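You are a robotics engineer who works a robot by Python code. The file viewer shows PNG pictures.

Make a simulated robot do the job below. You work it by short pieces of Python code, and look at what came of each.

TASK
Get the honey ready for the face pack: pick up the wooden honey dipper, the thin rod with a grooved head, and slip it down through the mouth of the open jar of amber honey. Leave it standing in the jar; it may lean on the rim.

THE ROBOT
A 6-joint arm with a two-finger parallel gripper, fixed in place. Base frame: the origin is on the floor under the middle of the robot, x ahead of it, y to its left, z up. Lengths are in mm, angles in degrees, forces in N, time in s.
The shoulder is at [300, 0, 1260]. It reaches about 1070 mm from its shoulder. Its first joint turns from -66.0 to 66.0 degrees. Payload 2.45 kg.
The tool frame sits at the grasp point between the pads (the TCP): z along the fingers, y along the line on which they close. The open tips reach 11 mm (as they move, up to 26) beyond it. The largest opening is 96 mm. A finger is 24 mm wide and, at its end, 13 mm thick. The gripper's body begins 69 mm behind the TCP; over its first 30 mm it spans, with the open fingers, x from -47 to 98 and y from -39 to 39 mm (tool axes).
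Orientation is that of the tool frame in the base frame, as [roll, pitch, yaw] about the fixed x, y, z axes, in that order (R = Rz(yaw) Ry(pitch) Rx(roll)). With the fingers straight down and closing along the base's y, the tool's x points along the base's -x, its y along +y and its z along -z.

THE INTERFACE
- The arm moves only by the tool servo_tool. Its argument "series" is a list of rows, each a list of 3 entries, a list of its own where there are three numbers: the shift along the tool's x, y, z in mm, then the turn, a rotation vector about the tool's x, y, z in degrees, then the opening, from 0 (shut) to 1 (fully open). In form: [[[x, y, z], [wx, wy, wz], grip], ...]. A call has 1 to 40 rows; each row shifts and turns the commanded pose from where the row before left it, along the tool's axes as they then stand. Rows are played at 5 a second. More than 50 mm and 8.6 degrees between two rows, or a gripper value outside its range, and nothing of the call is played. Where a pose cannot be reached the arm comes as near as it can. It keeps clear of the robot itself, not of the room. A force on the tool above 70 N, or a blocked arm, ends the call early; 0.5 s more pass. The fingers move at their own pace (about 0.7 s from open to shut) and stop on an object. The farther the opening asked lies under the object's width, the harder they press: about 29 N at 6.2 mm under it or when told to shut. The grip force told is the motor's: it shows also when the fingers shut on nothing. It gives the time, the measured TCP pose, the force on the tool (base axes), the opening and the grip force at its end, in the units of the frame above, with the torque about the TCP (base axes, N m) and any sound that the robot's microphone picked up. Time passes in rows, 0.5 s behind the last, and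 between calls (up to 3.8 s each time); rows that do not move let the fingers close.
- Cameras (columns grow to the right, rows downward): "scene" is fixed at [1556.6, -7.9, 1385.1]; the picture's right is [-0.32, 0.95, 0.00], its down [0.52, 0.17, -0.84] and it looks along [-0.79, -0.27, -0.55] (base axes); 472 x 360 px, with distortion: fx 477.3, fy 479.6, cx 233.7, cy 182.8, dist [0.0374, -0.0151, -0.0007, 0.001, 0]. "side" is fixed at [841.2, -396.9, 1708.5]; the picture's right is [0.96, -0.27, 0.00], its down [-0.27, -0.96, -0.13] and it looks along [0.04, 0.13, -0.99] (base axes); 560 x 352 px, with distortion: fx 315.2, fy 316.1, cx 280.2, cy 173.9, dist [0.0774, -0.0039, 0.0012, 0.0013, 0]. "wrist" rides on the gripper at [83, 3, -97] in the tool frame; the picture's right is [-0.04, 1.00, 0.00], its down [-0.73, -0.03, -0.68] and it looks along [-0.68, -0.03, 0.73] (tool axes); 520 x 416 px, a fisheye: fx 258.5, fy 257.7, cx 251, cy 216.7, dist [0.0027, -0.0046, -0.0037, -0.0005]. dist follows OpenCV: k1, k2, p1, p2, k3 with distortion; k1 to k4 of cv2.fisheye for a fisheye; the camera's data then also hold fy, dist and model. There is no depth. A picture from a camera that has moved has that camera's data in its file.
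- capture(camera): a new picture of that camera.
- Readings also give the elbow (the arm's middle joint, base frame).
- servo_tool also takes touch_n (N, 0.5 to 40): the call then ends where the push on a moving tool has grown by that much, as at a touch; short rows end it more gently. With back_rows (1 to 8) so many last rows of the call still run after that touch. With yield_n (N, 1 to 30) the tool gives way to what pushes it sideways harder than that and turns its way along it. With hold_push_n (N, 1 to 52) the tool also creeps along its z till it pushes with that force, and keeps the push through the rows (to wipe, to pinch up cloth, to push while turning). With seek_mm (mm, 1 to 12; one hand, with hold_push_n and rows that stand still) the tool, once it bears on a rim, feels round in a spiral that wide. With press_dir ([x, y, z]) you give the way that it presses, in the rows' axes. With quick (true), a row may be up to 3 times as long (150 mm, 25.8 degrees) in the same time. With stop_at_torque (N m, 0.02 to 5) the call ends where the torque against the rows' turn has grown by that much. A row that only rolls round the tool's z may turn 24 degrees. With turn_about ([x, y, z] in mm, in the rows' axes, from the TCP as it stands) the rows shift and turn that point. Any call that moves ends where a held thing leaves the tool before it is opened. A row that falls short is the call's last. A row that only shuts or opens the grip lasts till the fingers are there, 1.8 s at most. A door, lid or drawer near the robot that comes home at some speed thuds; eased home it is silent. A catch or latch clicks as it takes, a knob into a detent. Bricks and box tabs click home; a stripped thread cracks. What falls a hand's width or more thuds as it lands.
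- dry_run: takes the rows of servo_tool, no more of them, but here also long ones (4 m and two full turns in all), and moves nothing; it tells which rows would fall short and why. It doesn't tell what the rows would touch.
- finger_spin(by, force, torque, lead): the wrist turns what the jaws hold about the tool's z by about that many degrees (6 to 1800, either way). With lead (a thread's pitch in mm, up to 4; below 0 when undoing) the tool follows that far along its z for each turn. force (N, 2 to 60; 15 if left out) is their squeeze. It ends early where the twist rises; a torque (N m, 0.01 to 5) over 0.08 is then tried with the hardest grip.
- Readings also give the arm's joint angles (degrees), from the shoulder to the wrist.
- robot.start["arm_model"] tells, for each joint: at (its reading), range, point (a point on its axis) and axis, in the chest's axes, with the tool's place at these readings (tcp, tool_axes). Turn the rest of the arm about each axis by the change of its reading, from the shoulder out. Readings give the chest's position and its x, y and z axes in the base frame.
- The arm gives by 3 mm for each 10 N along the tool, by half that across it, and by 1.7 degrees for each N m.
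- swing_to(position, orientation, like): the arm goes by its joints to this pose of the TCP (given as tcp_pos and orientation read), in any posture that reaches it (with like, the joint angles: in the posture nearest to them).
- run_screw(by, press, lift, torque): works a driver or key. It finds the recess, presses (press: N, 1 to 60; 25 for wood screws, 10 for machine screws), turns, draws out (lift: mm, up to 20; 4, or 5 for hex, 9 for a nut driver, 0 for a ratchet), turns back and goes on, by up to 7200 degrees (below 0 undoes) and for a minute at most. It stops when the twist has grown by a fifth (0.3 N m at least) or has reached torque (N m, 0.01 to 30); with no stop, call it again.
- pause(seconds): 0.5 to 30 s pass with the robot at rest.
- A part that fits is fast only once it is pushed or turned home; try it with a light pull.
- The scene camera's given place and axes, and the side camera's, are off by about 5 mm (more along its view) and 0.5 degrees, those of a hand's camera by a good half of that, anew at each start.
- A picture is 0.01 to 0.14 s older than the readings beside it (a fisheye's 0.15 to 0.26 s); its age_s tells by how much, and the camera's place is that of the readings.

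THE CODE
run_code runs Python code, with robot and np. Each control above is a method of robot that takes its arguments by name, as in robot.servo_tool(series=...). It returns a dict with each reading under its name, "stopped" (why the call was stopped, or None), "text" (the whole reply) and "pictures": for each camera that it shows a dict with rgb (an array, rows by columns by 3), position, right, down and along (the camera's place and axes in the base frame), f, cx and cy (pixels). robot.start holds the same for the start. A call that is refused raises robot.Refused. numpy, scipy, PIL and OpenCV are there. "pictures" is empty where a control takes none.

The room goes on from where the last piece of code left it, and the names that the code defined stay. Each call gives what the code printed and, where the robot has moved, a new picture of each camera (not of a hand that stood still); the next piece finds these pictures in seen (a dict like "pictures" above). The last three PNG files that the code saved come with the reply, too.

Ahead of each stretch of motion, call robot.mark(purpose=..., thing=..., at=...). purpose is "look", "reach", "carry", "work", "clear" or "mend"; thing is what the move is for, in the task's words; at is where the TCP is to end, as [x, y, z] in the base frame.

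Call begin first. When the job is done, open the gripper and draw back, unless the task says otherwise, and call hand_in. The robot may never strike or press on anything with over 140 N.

Request:
begin()

```text
The code runs in /workdir/runs/start0.
time: 0.0
tcp_pos: [1021.7, 61.7, 883.0]
orientation: [-180.0, -0.1, 180.0]
force: [-0.1, 0.9, 0.2]
moment: [0.02, -0.02, -0.01]
finger_gap: 96.2
grip_force: 0.0
joint angles: [-4.9, 45.6, 0.0, 69.5, 0.0, -115.0, 4.9]
elbow: [647.5, 28.9, 978.1]
chest position: [302.8, 1.3, 1258.3]
chest axes: [[1.0, 0.0, -0.0021], [0.0, 1.0, -0.0002], [0.0021, 0.0002, 1.0]]
at 0 s; pictures: scene, wrist, side
```

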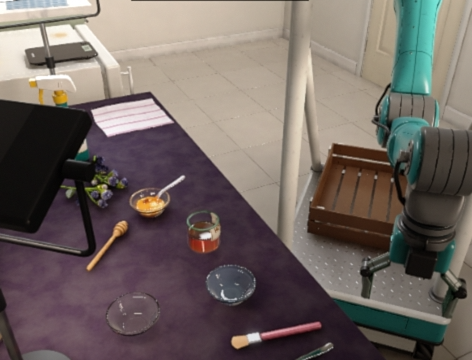

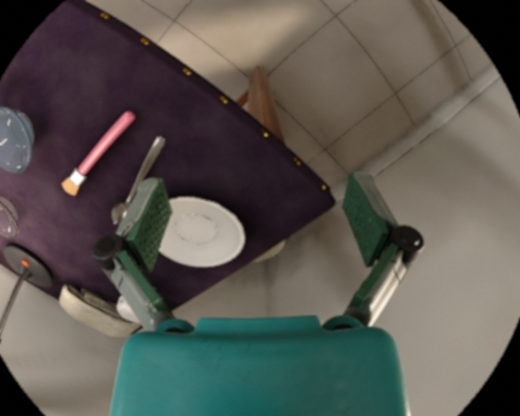

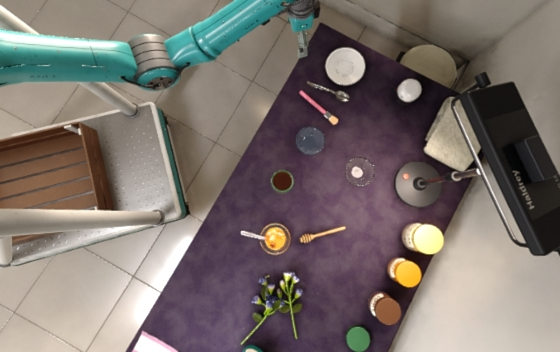

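```python
import cv2, json
from PIL import Image
P=robot.start['pictures']
for k,v in P.items():
    print(k,{a:b for a,b in v.items() if a!='rgb'})
print({k:v for k,v in robot.start.items() if k not in('pictures','text')})
def crop(p,box,s,name):
    im=Image.fromarray(p['rgb']).crop(box)
    im=im.resize((im.width*s,im.height*s),Image.BICUBIC); im.save(name)
crop(P['scene'],(70,160,270,320),5,'a.png')
crop(P['side'],(230,140,390,270),6,'b.png')
crop(P['side'],(0,0,560,352),2,'c.png')
```

```text
scene {'position': array([1556.6,   -7.9, 1385.1]), 'right': array([-0.3201,  0.9474,  0.    ]), 'down': array([ 0.5168,  0.1746, -0.8381]), 'along': array([-0.794 , -0.2683, -0.5455]), 'f': 477.3, 'cx': 233.7, 'cy': 182.8, 'fy': 479.6, 'dist': array([ 0.0374, -0.0151, -0.0007,  0.001 ,  0.    ]), 'model': 'radial', 'age_s': 0.112}
wrist {'position': array([939.1,  65.4, 980.2]), 'right': array([0.0393, 0.9992, 0.    ]), 'down': array([ 0.7338, -0.0289,  0.6788]), 'along': array([ 0.6782, -0.0267, -0.7344]), 'f': 258.5, 'cx': 251.0, 'cy': 216.7, 'fy': 257.7, 'dist': array([ 0.0027, -0.0046, -0.0037, -0.0005]), 'model': 'fisheye', 'age_s': 0.19}
side {'position': array([ 841.2, -396.9, 1708.5]), 'right': array([ 0.9634, -0.2682,  0.    ]), 'down': array([-0.266 , -0.9551, -0.1303]), 'along': array([ 0.035 ,  0.1256, -0.9915]), 'f': 315.2, 'cx': 280.2, 'cy': 173.9, 'fy': 316.1, 'dist': array([ 0.0774, -0.0039,  0.0012,  0.0013,  0.    ]), 'model': 'radial', 'age_s': 0.11}
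{'stopped': None, 'time': 0.0, 'tcp_pos': [1021.7, 61.7, 883.0], 'orientation': [-180.0, -0.1, 180.0], 'force': [-0.1, 0.9, 0.2], 'moment': [0.02, -0.02, -0.01], 'finger_gap': 96.2, 'grip_force': 0.0, 'joint angles': [-4.9, 45.6, 0.0, 69.5, 0.0, -115.0, 4.9], 'elbow': [647.5, 28.9, 978.1], 'chest position': [302.8, 1.3, 1258.3], 'chest axes': [[1.0, 0.0, -0.0021], [0.0, 1.0, -0.0002], [0.0021, 0.0002, 1.0]], 'arm_model': {'at': [-4.91, 45.57, 0.0, 69.47, -0.01, -114.98, 4.91], 'range': [[-64.0, 64.0], [-84.0, 124.0], [0.0, 0.0], [2.0, 147.0], [-164.0, 164.0], [-115.0, 115.0], [-172.0, 172.0]], 'point': [[-2.8, -0.3, 101.0], [-2.6, -0.3, 1.0], [92.6, 7.9, -92.3], [343.4, 29.5, -280.6], [474.7, 40.8, -264.1], [716.8, 61.6, -149.9], [717.0, 61.6, -219.9]], 'axis': [[0.0021, 0.0002, -1.0], [0.0856, -0.9963, 0.0], [0.0, 0.0, 0.0], [0.0856, -0.9963, 0.0], [0.9018, 0.0775, 0.4252], [0.0856, -0.9963, 0.0001], [0.0031, 0.0002, -1.0]], 'slides': [False, False, False, False, False, False, False], 'tcp': [717.5, 61.6, -371.5], 'tool_axes': [[-1.0, 0.0, -0.0031], [0.0, 1.0, 0.0002], [0.0031, 0.0002, -1.0]]}}
at 0 s; pictures: a.png, b.png, c.png
```

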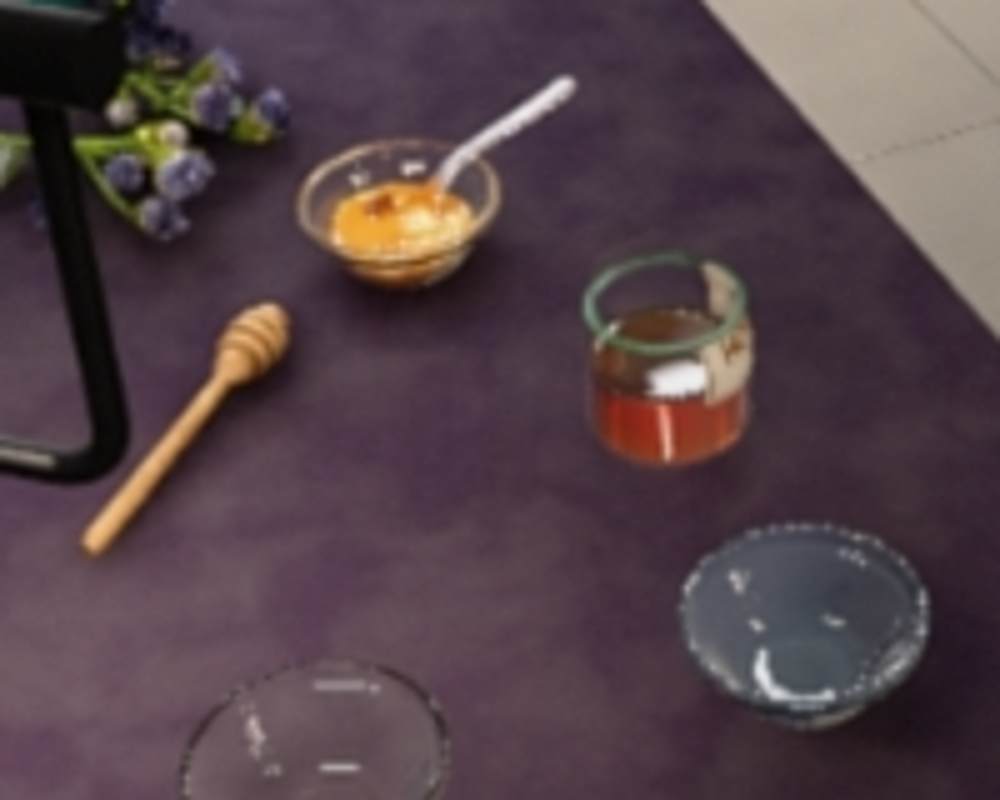

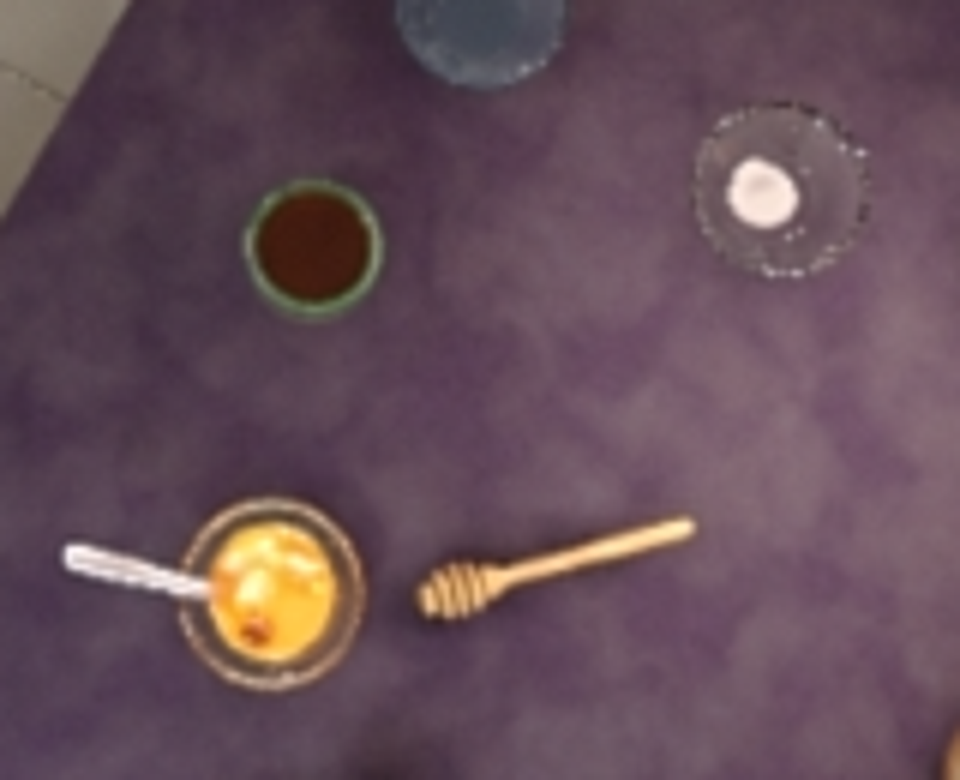

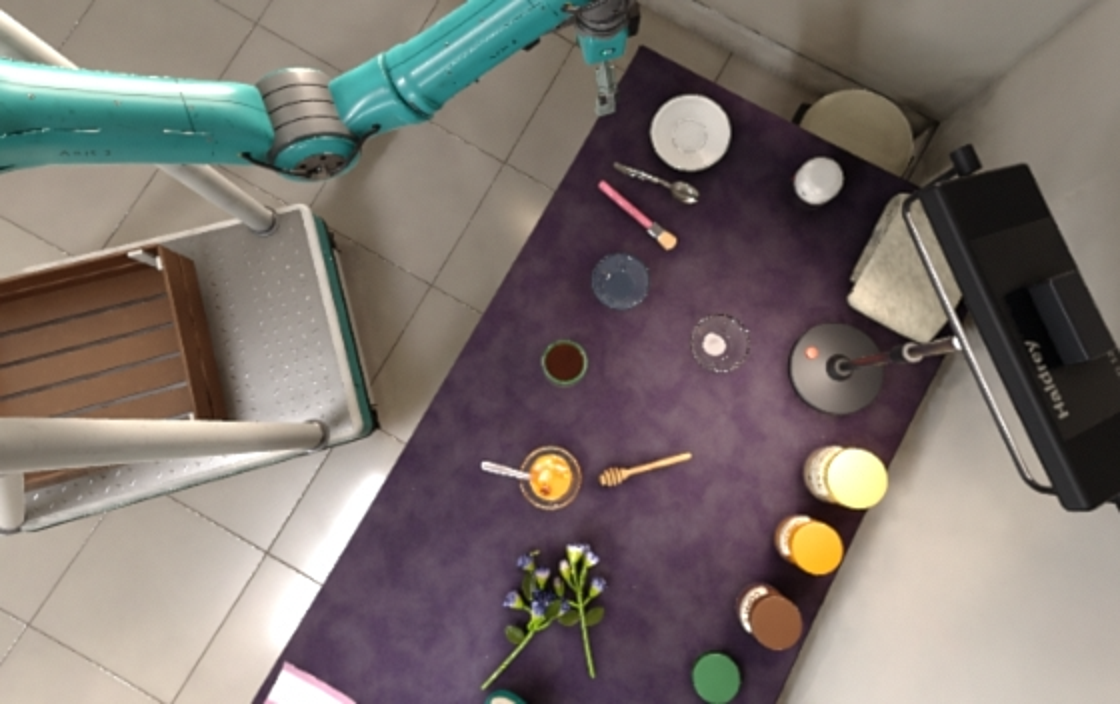

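```python
from scipy.spatial.transform import Rotation as Rot
np.set_printoptions(precision=2,suppress=True,linewidth=150)
def KD(p): return np.array([[p['f'],0,p['cx']],[0,p['fy'],p['cy']],[0,0,1.]]),np.array(p['dist'],float)
def Rc(p): return np.array([p['right'],p['down'],p['along']]).T
def ray(p,uv):
    K,D=KD(p); a=np.array([[uv]],float)
    n=(cv2.fisheye.undistortPoints(a,K,D) if p['model']=='fisheye' else cv2.undistortPoints(a,K,D))[0,0]
    d=Rc(p)@np.array([n[0],n[1],1]); return np.array(p['position'],float),d/np.linalg.norm(d)
def proj(p,X):
    K,D=KD(p); X=np.atleast_2d(np.array(X,float)); c=(X-p['position'])@Rc(p)
    if p['model']=='fisheye':
        r=np.hypot(c[:,0],c[:,1]); th=np.arctan2(r,c[:,2]); td=th*(1+D[0]*th**2+D[1]*th**4+D[2]*th**6+D[3]*th**8)
        return np.stack([K[0,0]*td*c[:,0]/r+K[0,2],K[1,1]*td*c[:,1]/r+K[1,2]],1)
    return cv2.projectPoints(c.reshape(-1,1,3),np.zeros(3),np.zeros(3),K,D)[0].reshape(-1,2)
def tri(*obs):
    A=np.zeros((3,3));b=np.zeros(3);rs=[ray(p,uv) for p,uv in obs]
    for o,d in rs:
        M=np.eye(3)-np.outer(d,d);A+=M;b+=M@o
    X=np.linalg.solve(A,b)
    return X,[round(float(np.linalg.norm(np.cross(X-o,d))),1) for o,d in rs]
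def onz(p,uv,z):
    o,d=ray(p,uv); return o+d*(z-o[2])/d[2]
sc,sd,wr=P['scene'],P['side'],P['wrist']
A=lambda x,y:(70+(x+.5)/5-.5,160+(y+.5)/5-.5)
B=lambda x,y:(230+(x+.5)/6-.5,140+(y+.5)/6-.5)
C=lambda x,y:((x+.5)/2-.5,(y+.5)/2-.5)
for n,a,b in [('handle end',(91,547),(694,526)),('head tip',(274,314),(420,601)),('head mid',(254,343),(460,590)),('jar rim',(665,303),(314,249)),('bowl rim',(399,200),(273,594)),('spoon end',(570,83),(67,556)),('blue bowl',(805,617),(482,5)),('clear bowl',(316,765),(782,188))]:
    print(n,tri((sc,A(*a)),(sd,B(*b))))
print('brush end',tri((sc,(320,325)),(sd,C(602,185)),(wr,(131,114))))
print('brush end',tri((sc,(320,325)),(sd,C(602,185))))
print('brush tip',tri((sc,(233,343)),(sd,C(674,246)),(wr,(67,191))))
print('corner',tri((sd,C(641,45)),(wr,(335,203))))
```

```text
handle end (array([1016.15, -479.65,  762.06]), [1.0, 1.0])
head tip (array([ 877.09, -479.08,  769.35]), [0.3, 0.3])
head mid (array([ 896.76, -478.42,  768.9 ]), [0.7, 0.7])
jar rim (array([ 871.71, -304.24,  813.96]), [0.6, 0.6])
bowl rim (array([ 809.32, -454.8 ,  787.71]), [0.7, 0.7])
spoon end (array([ 721.55, -411.16,  803.95]), [0.5, 0.5])
blue bowl (array([ 986.48, -206.45,  784.61]), [0.1, 0.1])
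clear bowl (array([1101.51, -334.28,  786.9 ]), [0.1, 0.1])
brush end (array([1005.94,  -46.54,  761.59]), [2.4, 1.0, 2.0])
brush end (array([1005.25,  -45.27,  758.91]), [1.0, 1.0])
brush tip (array([1085.95, -169.9 ,  762.02]), [2.1, 1.5, 1.6])
corner (array([1127.33,  156.4 ,  758.11]), [1.3, 1.3])
at 0 s; pictures: none, as the robot has not moved
```

```python
from scipy.optimize import least_squares
am=robot.start['arm_model']; CP=np.array(robot.start['chest position']); CA=np.array(robot.start['chest axes']).T
q0=np.array(am['at']); pts=np.array(am['point']); axs=np.array(am['axis']); rng=np.array(am['range'])
def fk(q,all=False):
    R=np.eye(3);t=np.zeros(3);js=[]
    for i in range(7):
        js.append(CA@(R@pts[i]+t)+CP)
        if np.linalg.norm(axs[i])<.5: continue
        r=Rot.from_rotvec(axs[i]/np.linalg.norm(axs[i])*np.radians(q[i]-q0[i])).as_matrix()
        t=R@(pts[i]-r@pts[i])+t; R=R@r
    p=CA@(R@np.array(am['tcp'])+t)+CP; Rt=CA@R@np.array(am['tool_axes']).T
    return (p,Rt,js) if all else (p,Rt)
idx=[0,1,3,4,5,6]
def ik(p,R,qs):
    def f(x):
        q=np.zeros(7);q[idx]=x;a,b=fk(q)
        return np.r_[a-p,300*Rot.from_matrix(b@R.T).as_rotvec()]
    r=least_squares(f,np.array(qs)[idx]);q=np.zeros(7);q[idx]=r.x
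    return q,np.linalg.norm(r.fun)
def pose(r): return np.array(r['tcp_pos'],float),Rot.from_euler('xyz',r['orientation'],degrees=True).as_matrix()
Ry=lambda a:Rot.from_euler('y',a,degrees=True).as_matrix()
Rz=lambda a:Rot.from_euler('z',a,degrees=True).as_matrix()
Rx=lambda a:Rot.from_euler('x',a,degrees=True).as_matrix()
Rdown=np.diag([1.,-1,-1])
def rows_from(p,R,path):
    out=[]
    for pn,Rn,g in path:
        out.append([(R.T@(pn-p)).round(3).tolist(),np.degrees(Rot.from_matrix(R.T@Rn).as_rotvec()).round(4).tolist(),float(round(g,4))]); p,R=pn,Rn
    return out
def stats(rows): return len(rows),max(np.linalg.norm(r[0]) for r in rows),max(np.linalg.norm(r[1]) for r in rows)
def trap(n,a=.2):
    t=(np.arange(n)+.5)/n; v=np.minimum(1,np.minimum(t,1-t)/a); v=np.sin(v*np.pi/2); return np.cumsum(v)/v.sum()
print(fk(q0))
p0,R0=pose(robot.start)
for gx in (965,975,985):
  for b in (6,8,10,12):
    R=Ry(-b)@Rdown; p=np.array([gx,-479.5,762])-20*R[:,2]
    q,e=ik(p,R,[35,60,0,30,0,-80,145]); print(gx,b,q,round(e,2))
for b in (75,80,90):
    R=Ry(-b)@Rdown; p=np.array([905,-304,852])-20*R[:,2]
    q,e=ik(p,R,[35,10,0,90,30,-50,145]); print('jar',b,q,round(e,2),fk(q,True)[2][3],fk(q,True)[2][5])
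for b in (8,10,12):
    Rg=Ry(-b)@Rdown; pg=np.array([975,-479.5,760])-20*Rg[:,2]; pp=pg-70*Rg[:,2]
    path=[]
    for s in trap(28):
        p=p0+(pp-p0)*s; p[2]=p0[2]+(pp[2]-p0[2])*s**4
        path.append((p,Ry(-b*s)@R0@Rz(180*s),1-.65*s))
    path+= [(pp+(pg-pp)*k/3,Rg,.35) for k in (1,2,3)]
    rows=rows_from(p0,R0,path); print(stats(rows)); print(robot.dry_run(series=rows)['text'])
print('table edge',[onz(sd,C(*u),755) for u in [(641,45),(500,280),(400,455),(255,700)]])
```

```text
(array([1019.52,   62.83,  885.28]), array([[-1.,  0.,  0.],
       [-0.,  1.,  0.],
       [-0.,  0., -1.]]))
965 6 [ 36.92  61.84   0.    22.01   3.66 -79.06 142.53] 0.0
965 8 [ 37.29  58.49   0.    28.69   4.89 -80.83 142.2 ] 0.0
965 10 [ 37.66  56.08   0.    33.34   6.15 -81.52 141.86] 0.0
965 12 [ 38.03  54.08   0.    37.08   7.43 -81.72 141.51] 0.0
975 6 [ 36.5   67.05   0.    11.21   3.71 -73.11 142.6 ] 3.22
975 8 [ 36.85  63.     0.    19.46   4.93 -76.09 142.23] 0.0
975 10 [ 37.21  59.17   0.    27.12   6.15 -78.36 141.96] 0.0
975 12 [ 37.58  56.62   0.    32.03   7.41 -79.17 141.63] 0.0
985 6 [ 36.07  67.14   0.    11.21   3.67 -72.5  143.04] 9.58
985 8 [ 36.43  66.99   0.    11.21   4.98 -71.33 142.29] 4.53
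985 10 [ 36.78  64.96   0.    15.17   6.26 -72.19 141.72] 0.0
985 12 [ 37.14  59.98   0.    25.24   7.44 -75.71 141.63] 0.0
jar 75 [ 39.4    6.95   0.   102.43  51.26 -51.81 130.38] 0.0 [373.34 -58.99 822.32] [ 671.64 -304.04  914.58]
jar 80 [ 39.75   5.95   0.   100.62  58.72 -47.45 123.72] 0.0 [367.15 -54.59 820.75] [ 667.08 -304.04  894.  ]
jar 90 [ 40.03   4.87   0.    95.81  77.54 -41.2  106.36] 0.0 [360.54 -49.6  819.19] [ 663.4  -304.04  852.05]
(31, np.float64(23.333036021915362), np.float64(7.521630047403288))
would fall short: row 6, 26, 27, 29, 30, 31 (row 6: joint 5 at its end (1 is at the shoulder); short by 23.0 mm and 8.0 degrees; another posture of the arm reaches the last pose)
(31, np.float64(23.333036021915362), np.float64(7.525806136886599))
every row is in reach
(31, np.float64(23.333036021915362), np.float64(7.530908384783339))
every row is in reach
table edge [array([1128.81,  159.63,  755.  ]), array([ 812.64, -148.55,  755.  ]), array([ 602.3 , -365.26,  755.  ]), array([ 339.6 , -630.59,  755.  ])]
at 0 s; pictures: scene, wrist, side
```

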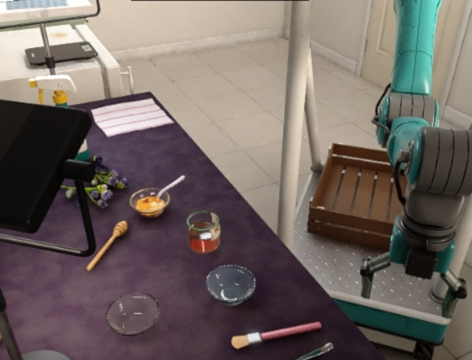

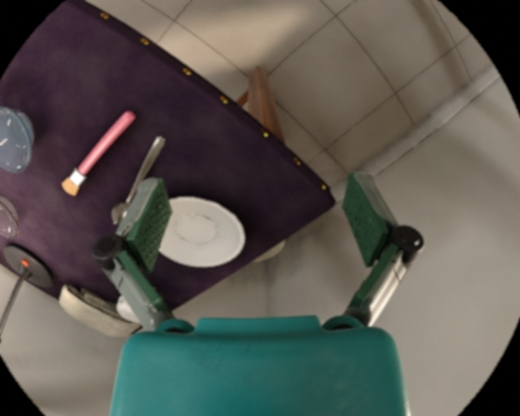

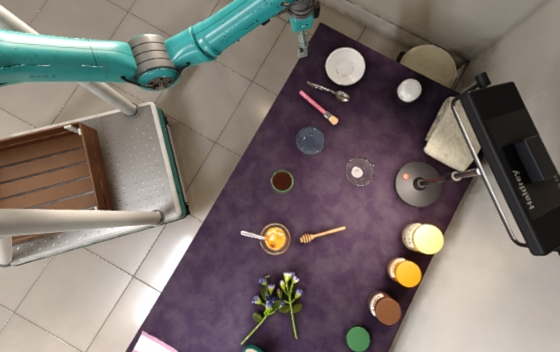

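```python
def line3(p1,a1,b1,p2,a2,b2):
    o2,d=ray(p2,a2);_,e=ray(p2,b2);n=np.cross(d,e);out=[]
    for u in (a1,b1):
        o,dd=ray(p1,u);out.append(o+dd*((o2-o)@n)/(dd@n))
    return out
print('post',line3(sd,(158,217),(0,222),sc,(288,240),(298,0)))
print('yoke',tri((sc,(92,252)),(sd,C(906,205))))
b=10
Rg=Ry(-b)@Rdown; pg=np.array([973,-479.5,762])-20*Rg[:,2]; pp=pg-65*Rg[:,2]
path=[]
for s in trap(27):
    p=p0+(pp-p0)*s; p[2]=p0[2]+(pp[2]-p0[2])*s**4
    path.append((p,Ry(-b*(1-(1-s)**2))@R0@Rz(180*s),1-.68*s))
rows=rows_from(p0,R0,path);print(stats(rows))
q=q0.copy()
for i,(p,R,g) in enumerate(path):
    q,e=ik(p,R,q)
    if i%2==0: print(i,p,q,round(e,1),fk(q,True)[2][3])
print(robot.dry_run(series=rows)['text'])
```

```text
post [array([ 255.89, -238.88,  112.57]), array([ 309.48, -257.02, 1051.4 ])]
yoke (array([1250.69, -265.31, 1058.67]), [0.8, 0.8])
(27, np.float64(23.913350601703645), np.float64(7.826934813194755))
0 [1021.3   58.3  883. ] [  -4.54   45.68    0.     68.92   -0.01 -114.57    5.67] 0.0 [646.32  28.56 977.62]
2 [1018.31   32.83  883.  ] [  -2.55   44.53    0.     71.11   -0.05 -114.7    12.13] 0.0 [641.38  16.25 970.74]
4 [1013.32   -9.75  882.99] [   0.88   43.      0.     74.      0.04 -114.64   22.9 ] 0.0 [633.84  -4.04 961.71]
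6 [1007.83  -56.61  882.91] [   4.76   41.83    0.     76.17    0.34 -114.21   34.75] 0.0 [626.59 -26.08 954.94]
8 [1002.33 -103.47  882.68] [   8.71   41.16    0.     77.33    0.83 -113.47   46.6 ] 0.0 [620.44 -47.96 951.16]
10 [ 996.84 -150.33  882.12] [  12.68   40.98    0.     77.51    1.47 -112.43   58.47] 0.0 [615.34 -69.84 950.16]
12 [ 991.34 -197.19  881.05] [  16.64   41.28    0.     76.71    2.19 -111.1    70.39] 0.0 [611.23 -91.86 951.84]
14 [ 985.85 -244.04  879.2 ] [  20.52   42.05    0.     74.91    2.96 -109.43   82.34] 0.0 [ 608.06 -114.16  956.22]
16 [ 980.35 -290.9   876.28] [  24.3    43.3     0.     72.05    3.73 -107.38   94.34] 0.0 [ 605.75 -136.87  963.45]
18 [ 974.86 -337.76  871.93] [  27.93   45.05    0.     68.      4.44 -104.85  106.38] 0.0 [ 604.28 -160.11  973.86]
20 [ 969.36 -384.62  865.75] [  31.39   47.4     0.     62.55    5.08 -101.69  118.45] 0.0 [ 603.73 -184.08  988.18]
22 [ 963.96 -430.68  857.45] [ 34.6   50.46   0.    55.39   5.6  -97.7  130.32] 0.0 [ 604.37 -208.71 1007.52]
24 [ 959.8  -466.2   849.24] [ 36.94  53.59   0.    48.06   5.93 -93.68 139.44] 0.0 [ 606.09 -228.9  1028.07]
26 [ 958.24 -479.5   845.71] [ 37.78  55.03   0.    44.69   6.04 -91.86 142.83] 0.0 [ 607.18 -236.89 1037.8 ]
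every row is in reach
at 0 s; pictures: scene, wrist, side
```

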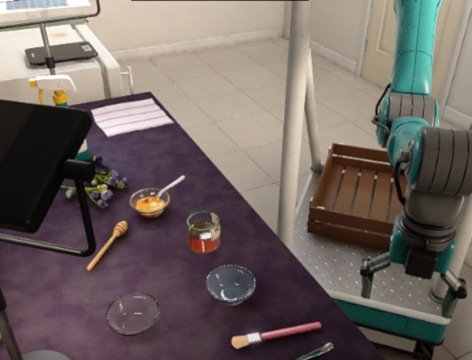

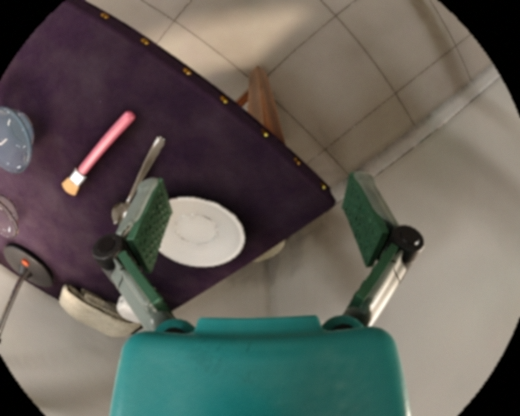

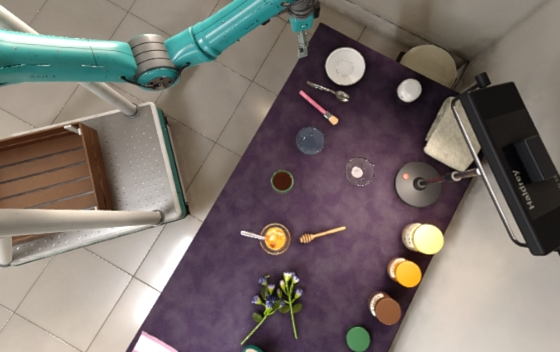

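```python
robot.mark(purpose="reach",thing="wooden honey dipper",at=pp.round(1).tolist())
r=robot.servo_tool(series=rows); print(r['text']); r1=r
cmd=(path[-1][0].copy(),path[-1][1].copy())
```

```text
time: 6.6
tcp_pos: [957.4, -480.2, 847.5]
orientation: [179.9, -9.8, 0.0]
force: [0.3, -0.2, -0.2]
moment: [0.01, 0.01, -0.01]
finger_gap: 32.1
grip_force: 0.1
joint angles: [37.8, 54.4, 0.0, 46.4, 6.1, -92.8, 142.8]
elbow: [604.6, -237.8, 1033.6]
joints allow a turn about the tool's z of: [30.0, -310.0]
chest position: [303.8, -0.5, 1259.2]
chest axes: [[1.0, 0.0, -0.002], [0.0, 1.0, 0.0007], [0.002, -0.0007, 1.0]]
at 7 s; pictures: scene, wrist, side
```

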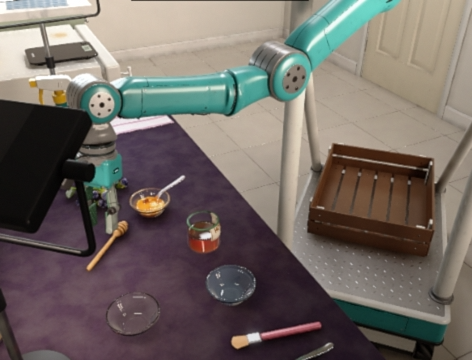

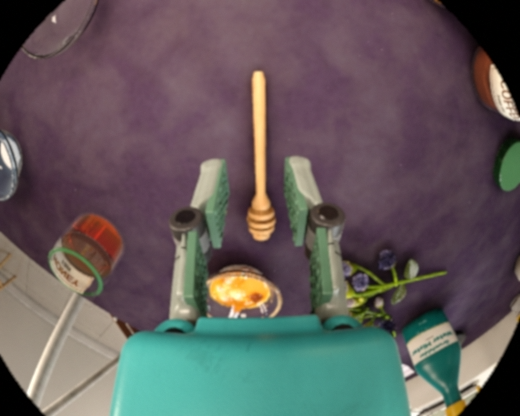

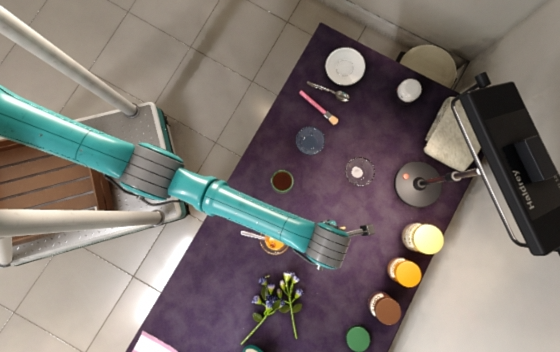

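```python
S1=seen; w1=seen['wrist']
crop(w1,(180,50,340,260),5,'a.png')
crop(w1,(30,195,150,315),8,'b.png')
crop(seen['scene'],(70,160,170,280),8,'c.png')
print(w1['position'])
print(proj(w1,[[1016.15,-479.65,762.06],[877.09,-479.08,769.35],[896.76,-478.42,768.9],[871.71,-304.24,813.96]]))
p,R=pose(r1)
tips=[p+R@np.array([x,y,z]) for z in (24,) for x in (12,-12) for y in (-16,16)]
print(proj(w1,tips)); print(proj(sc,tips))
```

```text
[1021.6 -482.3  958.1]
[[249.09  76.34]
 [254.66 237.48]
 [253.22 219.44]
 [ 74.59 271.07]]
[[222.53 160.6 ]
 [281.5  158.68]
 [226.72 195.15]
 [280.24 193.56]]
[[101.79 230.04]
 [ 86.85 226.6 ]
 [108.84 224.31]
 [ 94.18 220.99]]
at 7 s; pictures: a.png, b.png, c.png
```

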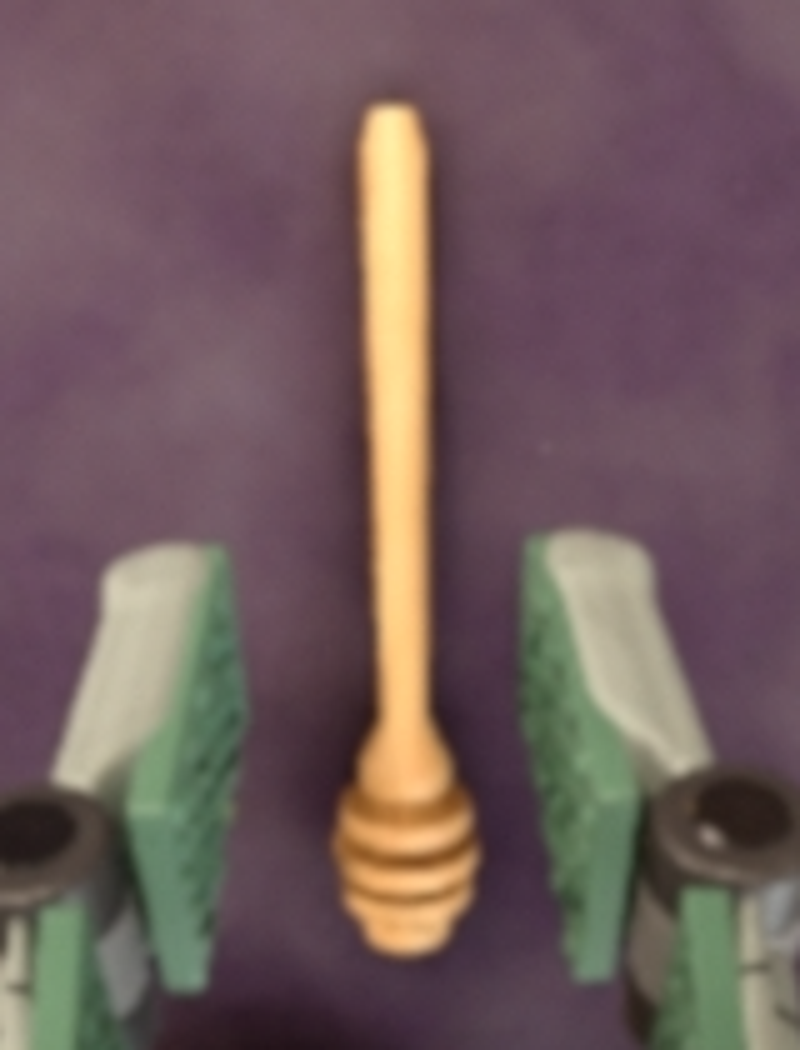

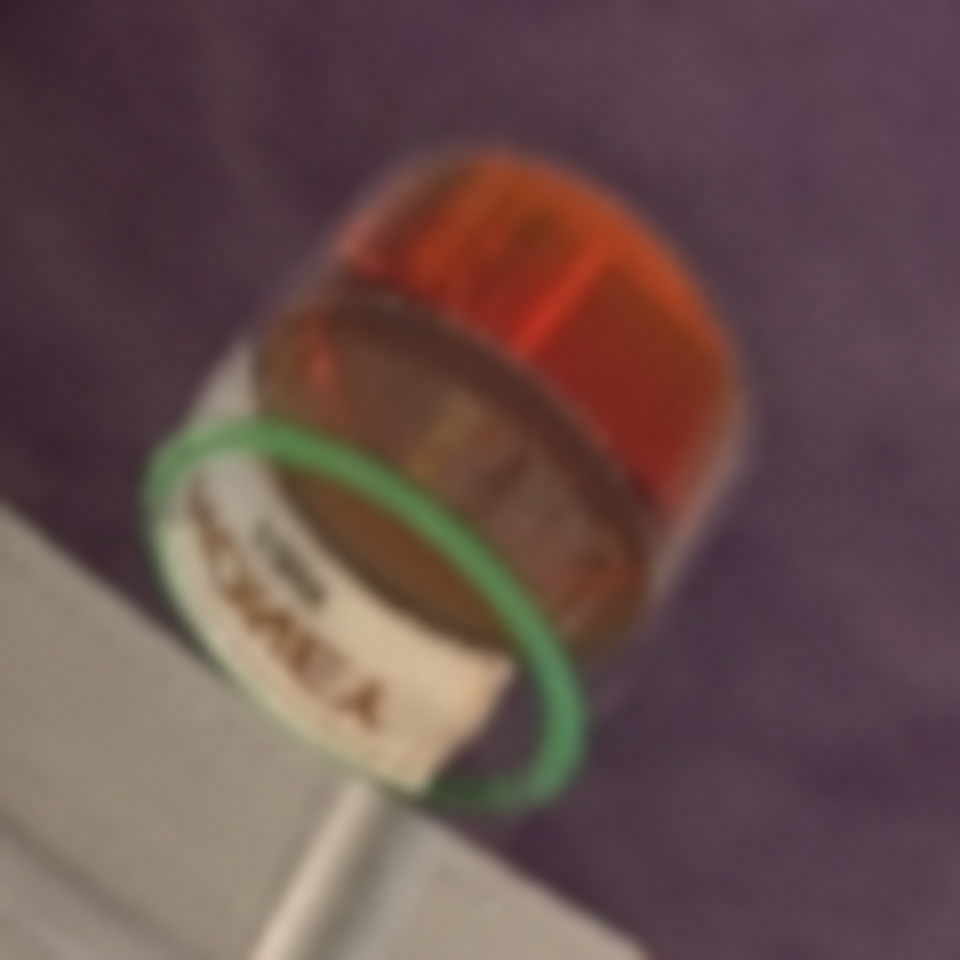

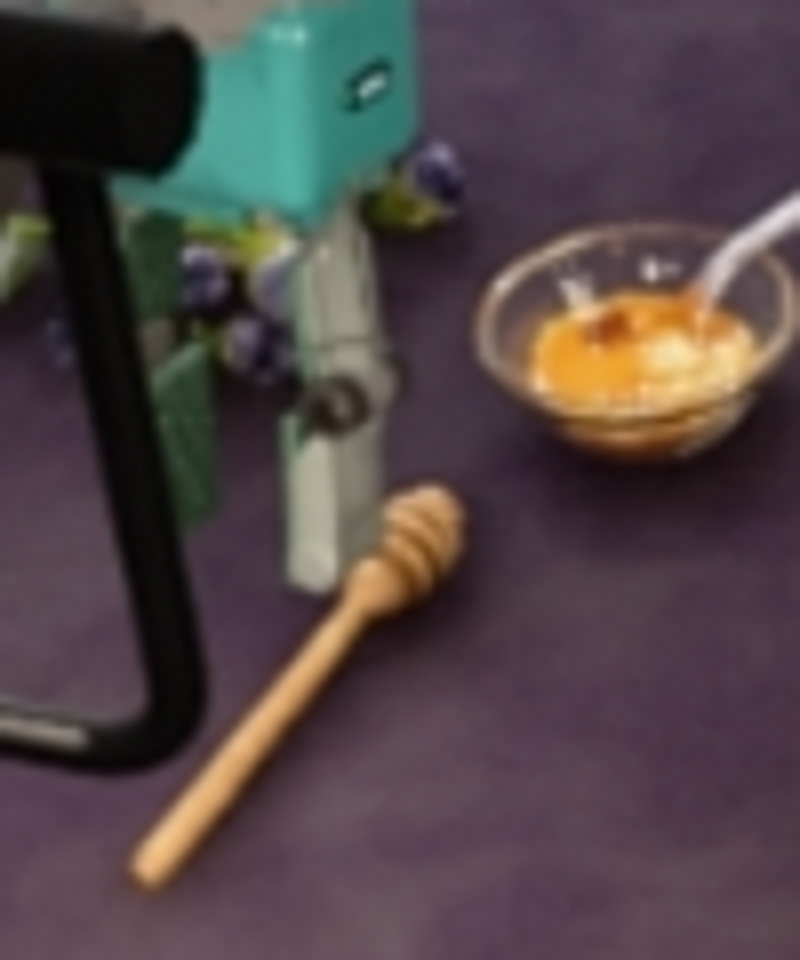

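```python
def U(x0,y0,s): return lambda x,y:(x0+(x+.5)/s-.5,y0+(y+.5)/s-.5)
Wa=U(180,50,5);Wb=U(30,195,8);Sc=U(70,160,8)
def adj(p,d):
    q=dict(p);R=Rc(p);u,_,vt=np.linalg.svd(R);R=u@vt
    q['position']=np.array(p['position'])+R@d[:3];R2=R@Rot.from_rotvec(np.radians(d[3:])).as_matrix()
    q['right'],q['down'],q['along']=R2.T;return q
p1,R1=pose(r1)
cams={'sc':(sc,0),'sd':(sd,1),'w0':(wr,2),'w1':(w1,2)}
feat={'hend':[('sc',A(90,549)),('sd',B(695,526)),('w1',Wa(394,103))],
'hmid':[('sc',A(256,340)),('sd',B(456,591)),('w1',Wa(406,855))],
'bowl':[('sc',A(399,200)),('sd',B(273,594))],
'spoon':[('sc',A(570,83)),('sd',B(67,556))],
'blue':[('sc',A(805,617)),('sd',B(482,5))],
'bend':[('sc',(320,325)),('sd',C(602,185)),('w0',(131,114))],
'btip':[('sc',(233,343)),('sd',C(674,246)),('w0',(67,191))],
'corner':[('sd',C(641,45)),('w0',(335,203))]}
rim={'sc':[A(*u) for u in [(589,305),(605,275),(660,258),(742,305),(722,335),(665,348),(612,336)]],
'sd':[B(*u) for u in [(249,248),(314,184),(379,248),(314,314),(268,203),(360,294),(268,294)]],
'w1':[Wb(*u) for u in [(153,500),(185,445),(250,432),(350,468),(450,545),(530,635),(568,725),(545,785),(480,797),(350,765),(250,690),(180,590)]]}
fing=[('w1',Wa(226,545),(12,-16)),('w1',Wa(527,537),(12,16)),('w1',Wa(249,720),(-12,-16)),('w1',Wa(520,712),(-12,16)),('sc',Sc(288,585),(12,-16)),('sc',Sc(216,515),(-12,16))]
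names=list(feat)
X0=np.r_[np.zeros(18),np.concatenate([tri(*[(cams[c][0],u) for c,u in feat[n]])[0] for n in names]),871.7,-304.2,814,31,24]
th=np.linspace(0,2*np.pi,1441)
def circ(c,r): return np.array(c)+r*np.stack([np.cos(th),np.sin(th),0*th],1)
def cres(cam,c,r,us):
    uv=proj(cam,circ(c,r));out=[]
    for u in us:
        i=np.argmin(np.linalg.norm(uv[:-1]-u,axis=1));t=uv[i+1]-uv[i];t/=np.linalg.norm(t);d=np.array(u)-uv[i];out.append(t[0]*d[1]-t[1]*d[0])
    return np.array(out)
def res(x):
    d=x[:18].reshape(3,6);cs={k:adj(v[0],d[v[1]]) for k,v in cams.items()}
    o=[(d/np.array([[3.5,3.5,6,.35,.35,.35]]*2+[[2,2,3,.2,.2,.2]])).ravel()]
    for i,n in enumerate(names):
        for c,u in feat[n]: o.append((proj(cs[c],x[18+3*i:21+3*i])[0]-u)/(1.2 if c[0]=='w' else .6))
    for c,us in rim.items(): o.append(cres(cs[c],x[-5:-2],x[-2],us)/(1.2 if c[0]=='w' else .6))
    for c,u,xy in fing: o.append((proj(cs[c],p1+R1@np.array([*xy,x[-1]]))[0]-u)/.7)
    o.append([(x[-1]-24.5)/1.5])
    return np.concatenate(o)
s=least_squares(res,X0);x=s.x;D=x[:18].reshape(3,6);print(D,s.cost)
sg=np.sqrt(np.diag(np.linalg.inv(s.jac.T@s.jac)))
for i,n in enumerate(names):print(n,x[18+3*i:21+3*i],sg[18+3*i:21+3*i])
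print(x[-5:],sg[-5:])
JAR=x[-5:-2].copy();JR=x[-2]
HE=x[18:21].copy();HM=x[21:24].copy()
w=adj(w1,D[2]);scc=adj(sc,D[0]);sdc=adj(sd,D[1])
for a,b_,z in [((360,170),(430,170),HE[2]),((368,420),(432,420),HE[2]+2),((380,700),(430,700),HE[2]+5),((335,855),(480,855),HM[2])]:
    l,rr=onz(w,Wa(*a),z),onz(w,Wa(*b_),z);print((l+rr)/2,np.linalg.norm(l-rr))
print('tip',onz(sdc,B(419,601),HM[2]+1))
from PIL import ImageDraw
def over(cam,box,s,curves,name):
    im=Image.fromarray(cam['rgb']).crop(box);im=im.resize((im.width*s,im.height*s),Image.BICUBIC);dr=ImageDraw.Draw(im)
    for c in curves:
        uv=(proj(cam,c)-box[:2]+.5)*s-.5;dr.line([tuple(u) for u in uv],fill=(0,255,255),width=1)
    im.save(name)
cv=[circ(JAR,JR),circ([JAR[0],JAR[1],HM[2]-12.5],JR+2)]
over(w,(30,195,150,315),7,cv,'a.png');over(scc,(175,200,235,265),12,cv,'b.png')
```

```text
[[-1.85 -0.72 -2.32  0.15 -0.2   0.31]
 [ 1.05 -0.41  0.22 -0.16  0.16 -0.03]
 [-1.41  0.3   1.66 -0.07 -0.1  -0.03]] 7.794365313249966
hend [1019.11 -484.18  767.59] [0.9  0.77 1.92]
hmid [ 898.03 -482.67  774.87] [1.55 0.9  2.03]
bowl [ 812.86 -458.2   794.58] [2.   1.5  2.35]
spoon [ 725.63 -414.65  810.68] [2.19 1.52 2.44]
blue [ 988.92 -211.25  788.88] [1.68 1.21 2.1 ]
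bend [1007.49  -50.1   762.08] [1.06 1.1  1.8 ]
btip [1087.45 -173.87  762.93] [1.1  1.2  1.58]
corner [1131.25  155.11  753.92] [4.25 2.86 5.84]
[ 874.57 -307.78  820.33   30.03   24.49] [0.92 0.7  0.06 0.34 0.91]
[1009.48 -484.39  767.59] 9.821357815120566
[ 972.25 -483.95  769.59] 9.415067928597967
[ 927.02 -483.54  772.59] 7.983580632891127
[ 898.71 -483.37  774.87] 24.606085012198527
tip [ 879.18 -481.36  775.87]
at 7 s; pictures: a.png, b.png
```

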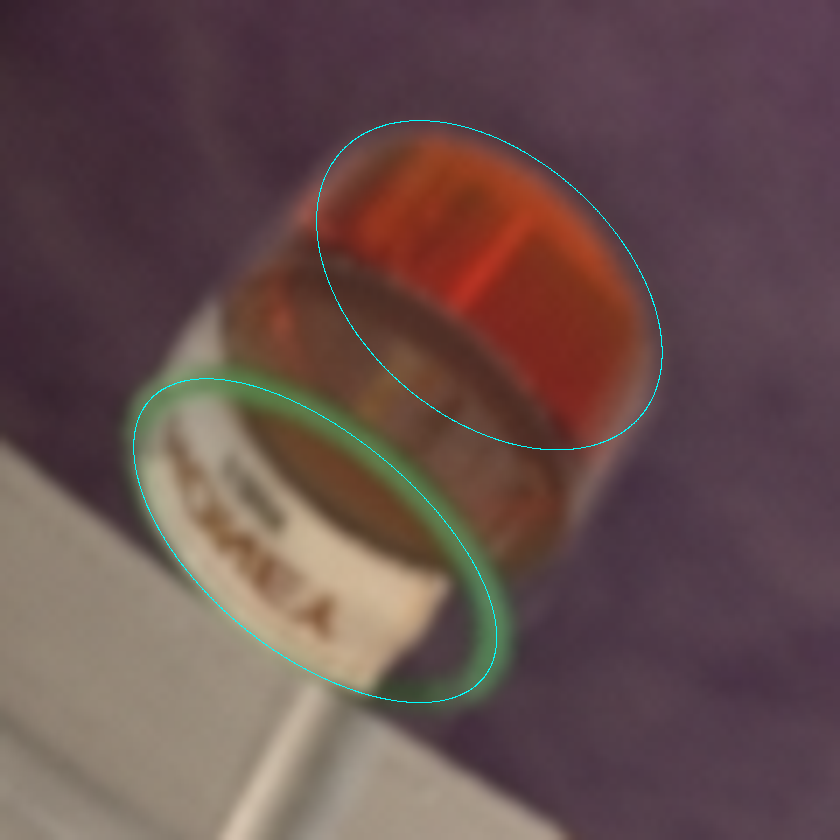

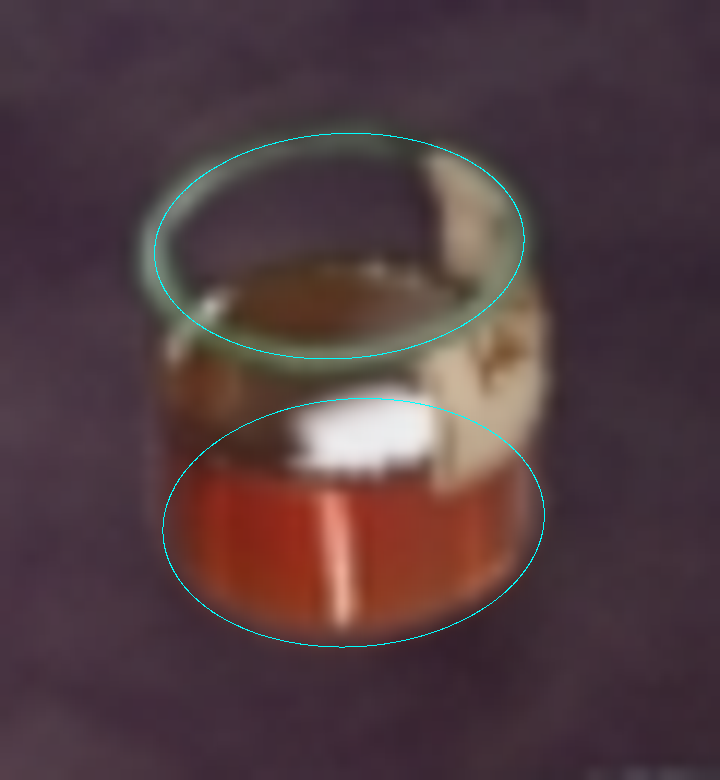

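```python
p,R=pose(r)
tgt=np.array([968.5,-484.0,796.0])
path=[(p+(tgt-p)*s,R,.32-.09*s) for s in trap(6,.35)]
rows=rows_from(p,R,path)
dn=(R.T@np.array([0,0,-1.2])).tolist(); up=(R.T@np.array([0,0,2.5])).tolist()
rows2=[[dn,[0,0,0],.23]]*11
d=robot.dry_run(series=rows+rows2)['text'];print(d)
if 'every row' in d:
    robot.mark(purpose="reach",thing="wooden honey dipper",at=[968.5,-484,790])
    r=robot.servo_tool(series=rows); print(r['text'])
    if not r['stopped'] and abs(r['force'][2])<3:
        r=robot.servo_tool(series=rows2,touch_n=2.5); print(r['text'])
```

```text
every row is in reach
time: 8.4
tcp_pos: [969.0, -481.5, 796.6]
orientation: [-180.0, -9.8, 0.0]
force: [-0.1, 0.5, 0.8]
moment: [-0.01, -0.01, 0.02]
finger_gap: 21.3
grip_force: 0.1
joint angles: [37.5, 57.6, 0.0, 32.6, 6.3, -82.3, 141.9]
elbow: [613.5, -239.3, 1054.2]
joints allow a turn about the tool's z of: [30.0, -310.0]
chest position: [303.8, -0.5, 1259.2]
chest axes: [[1.0, 0.0, -0.002], [0.0, 1.0, 0.0007], [0.002, -0.0007, 1.0]]
time: 10.8
tcp_pos: [968.0, -483.5, 787.8]
orientation: [-179.8, -9.8, 0.0]
force: [-0.3, 0.0, -0.6]
moment: [0.0, 0.02, -0.02]
finger_gap: 21.3
grip_force: 0.0
joint angles: [37.6, 57.8, 0.0, 31.0, 6.3, -81.0, 141.7]
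elbow: [617.7, -244.3, 1058.4]
joints allow a turn about the tool's z of: [30.0, -310.0]
chest position: [303.8, -0.5, 1259.2]
chest axes: [[1.0, 0.0, -0.002], [0.0, 1.0, 0.0007], [0.002, -0.0007, 1.0]]
stopped in row 9: the force on the tool changed by as much as was asked; the commanded pose now lies on the row's line, as far along as the tool got
at 11 s; pictures: scene, wrist, side
```

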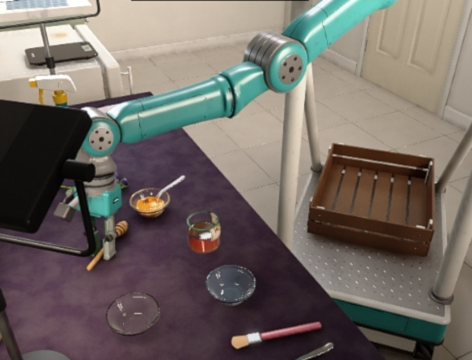

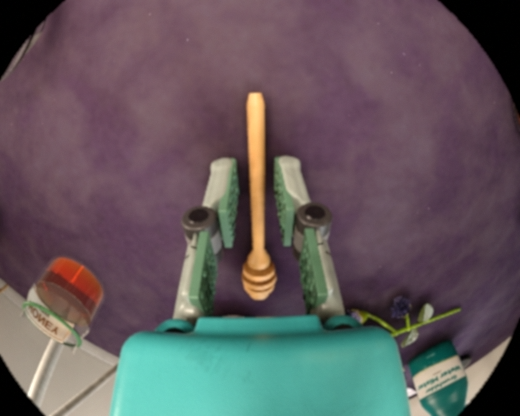

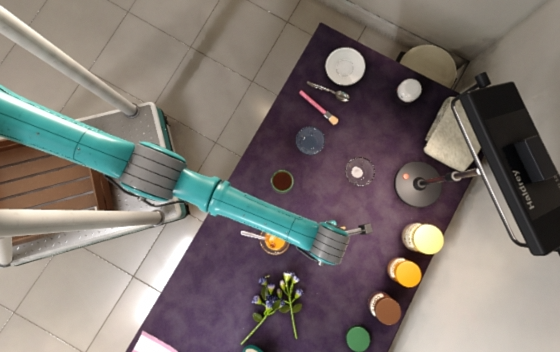

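```python
w2=seen['wrist'];r2=r
p,R=pose(r)
robot.mark(purpose="reach",thing="wooden honey dipper",at=[968,-483.5,788.5])
Z=[0,0,0]
r=robot.servo_tool(series=[[[0,0,-.7],Z,.14],[Z,Z,0],[Z,Z,0]]);print(r['text'])
```

```text
time: 12.1
tcp_pos: [968.3, -483.7, 789.5]
orientation: [-179.8, -9.7, 0.0]
force: [0.0, -0.4, 0.9]
mean force: [-0.3, -0.37, 1.02]
moment: [-0.01, 0.0, -0.05]
finger_gap: 8.4
grip_force: 29.1
joint angles: [37.6, 58.2, 0.0, 30.5, 6.3, -80.9, 141.8]
elbow: [615.2, -245.3, 1058.7]
joints allow a turn about the tool's z of: [30.0, -310.0]
chest position: [303.8, -0.5, 1259.2]
chest axes: [[1.0, 0.0, -0.002], [0.0, 1.0, 0.0007], [0.002, -0.0007, 1.0]]
at 12 s; pictures: scene, wrist, side
```

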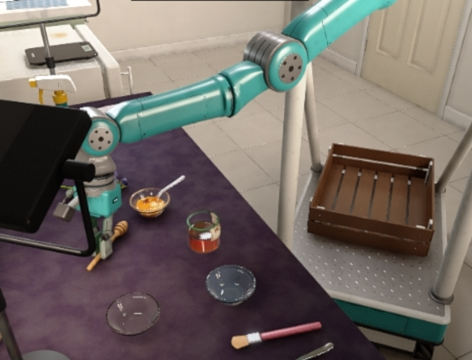

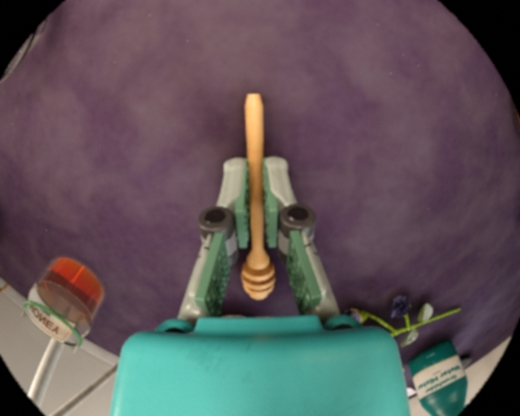

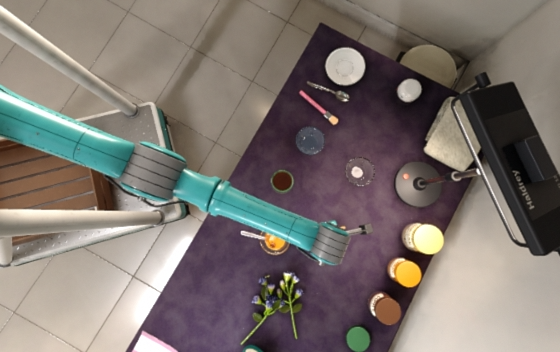

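```python
w3=seen['wrist'];r3=r
p3,R3=pose(r3)
hm=np.array([898,-483,773.8]);he=np.array([1019,-484,766.6]);tip=np.array([879.2,-482.8,774.9])
hm_t,he_t,tip_t=[R3.T@(v-p3) for v in (hm,he,tip)];print(hm_t,he_t,tip_t)
print(proj(adj(w3,D[2]),[hm,he,tip,JAR]))
def bez(Ps,s):
    t=np.linspace(0,1,400)[:,None];c=(1-t)**3*Ps[0]+3*t*(1-t)**2*Ps[1]+3*t*t*(1-t)*Ps[2]+t**3*Ps[3]
    L=np.r_[0,np.cumsum(np.linalg.norm(np.diff(c,axis=0),axis=1))];return np.array([np.interp(s*L[-1],L,c[:,k]) for k in range(3)])
H3=np.array([JAR[0]+3,JAR[1],860.])
Ps=[hm,hm+[0,0,105],H3+[0,-25,35],H3]
path=[];q=np.array(r3['joint angles'])
for s in trap(19,.25):
    h=bez(Ps,s);a=73.4*(0.5*s+0.5*(3*s*s-2*s**3));R=Ry(-a)@R3;p=h-R@hm_t;path.append((p,R,0))
    q,e=ik(p,R,q);js=fk(q,True)[2];print(h,p,q,round(e,1),js[5])
rows=rows_from(p3,R3,path);print(stats(rows));print(robot.dry_run(series=rows)['text'])
```

```text
[-71.94  -0.69   3.63] [46.12  0.41 31.11] [-90.29  -0.9   -0.62]
[[256.5  281.11]
 [251.86  94.74]
 [256.8  298.86]
 [ 49.06 328.09]]
[ 898.   -482.97  776.3 ] [ 968.18 -483.67  792.49] [ 37.66  58.51   0.    30.03   6.39 -80.69 141.72] 0.0 [ 929.37 -484.48 1010.66]
[ 897.94 -482.56  783.5 ] [ 967.75 -483.26  801.26] [ 37.87  56.65   0.    34.9    7.18 -82.69 141.75] 0.0 [ 924.03 -484.06 1018.51]
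[ 897.71 -480.89  794.52] [ 966.73 -481.59  815.15] [ 38.22  54.04   0.    41.8    8.64 -85.13 141.83] 0.0 [ 914.1  -482.4  1030.41]
[ 897.19 -476.99  807.82] [ 964.82 -477.69  832.62] [ 38.69  50.98   0.    49.78  10.85 -87.3  142.06] 0.0 [ 899.15 -478.5  1044.27]
[ 896.31 -470.43  821.38] [ 961.83 -471.13  851.31] [ 39.21  47.73   0.    57.93  13.65 -88.71 142.49] 0.0 [ 880.07 -471.94 1057.28]
[ 895.14 -461.64  833.65] [ 957.83 -462.34  869.13] [ 39.74  44.47   0.    65.59  16.8  -89.15 143.09] 0.0 [ 858.59 -463.15 1067.27]
[ 893.74 -451.02  844.36] [ 952.84 -451.72  885.54] [ 40.28  41.17   0.    72.71  20.18 -88.62 143.75] 0.0 [ 835.52 -452.52 1073.54]
[ 892.16 -438.99  853.43] [ 946.92 -439.69  900.23] [ 40.81  37.81   0.    79.24  23.71 -87.17 144.35] 0.0 [ 811.66 -440.49 1075.76]
[ 890.47 -425.92  860.91] [ 940.2  -426.62  913.03] [ 41.31  34.39   0.    85.14  27.29 -84.84 144.76] 0.0 [ 787.81 -427.43 1073.92]
[ 888.71 -412.11  866.88] [ 932.83 -412.81  923.82] [ 41.76  30.91   0.    90.36  30.87 -81.74 144.86] 0.0 [ 764.75 -413.61 1068.24]
[ 886.91 -397.76  871.43] [ 925.02 -398.46  932.55] [ 42.11  27.4    0.    94.89  34.42 -78.01 144.54] 0.0 [ 743.15 -399.26 1059.16]
[ 885.1  -383.05  874.58] [ 917.   -383.75  939.16] [ 42.33  23.91   0.    98.72  37.94 -73.81 143.74] 0.0 [ 723.54 -384.55 1047.24]
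[ 883.31 -368.1   876.33] [ 909.04 -368.8   943.61] [ 42.39  20.49   0.   101.85  41.44 -69.33 142.41] 0.0 [ 706.33 -369.61 1033.15]
[ 881.57 -353.05  876.57] [ 901.4  -353.75  945.82] [ 42.25  17.2    0.   104.32  44.91 -64.78 140.57] 0.0 [ 691.72 -354.55 1017.52]
[ 879.95 -338.12  875.03] [ 894.39 -338.82  945.6 ] [ 41.91  14.1    0.   106.15  48.35 -60.34 138.25] 0.0 [ 679.81 -339.62 1000.95]
[ 878.64 -324.76  871.54] [ 888.75 -325.46  942.86] [ 41.42  11.48   0.   107.27  51.45 -56.48 135.73] 0.0 [ 671.19 -326.27  985.01]
[ 877.85 -314.82  866.61] [ 885.01 -315.52  938.29] [ 40.96   9.56   0.   107.7   53.93 -53.6  133.42] 0.0 [ 665.9  -316.32  971.44]
[ 877.59 -309.34  861.94] [ 883.13 -310.04  933.76] [ 40.66   8.46   0.   107.67  55.59 -51.86 131.72] 0.0 [ 663.33 -310.85  961.97]
[ 877.57 -307.78  860.  ] [ 882.6  -308.48  931.86] [ 40.58   8.12   0.   107.57  56.18 -51.29 131.08] 0.0 [ 662.62 -309.29  958.53]
(19, np.float64(20.268226291414848), np.float64(5.885135704467655))
every row is in reach
at 12 s; pictures: scene, wrist, side
```

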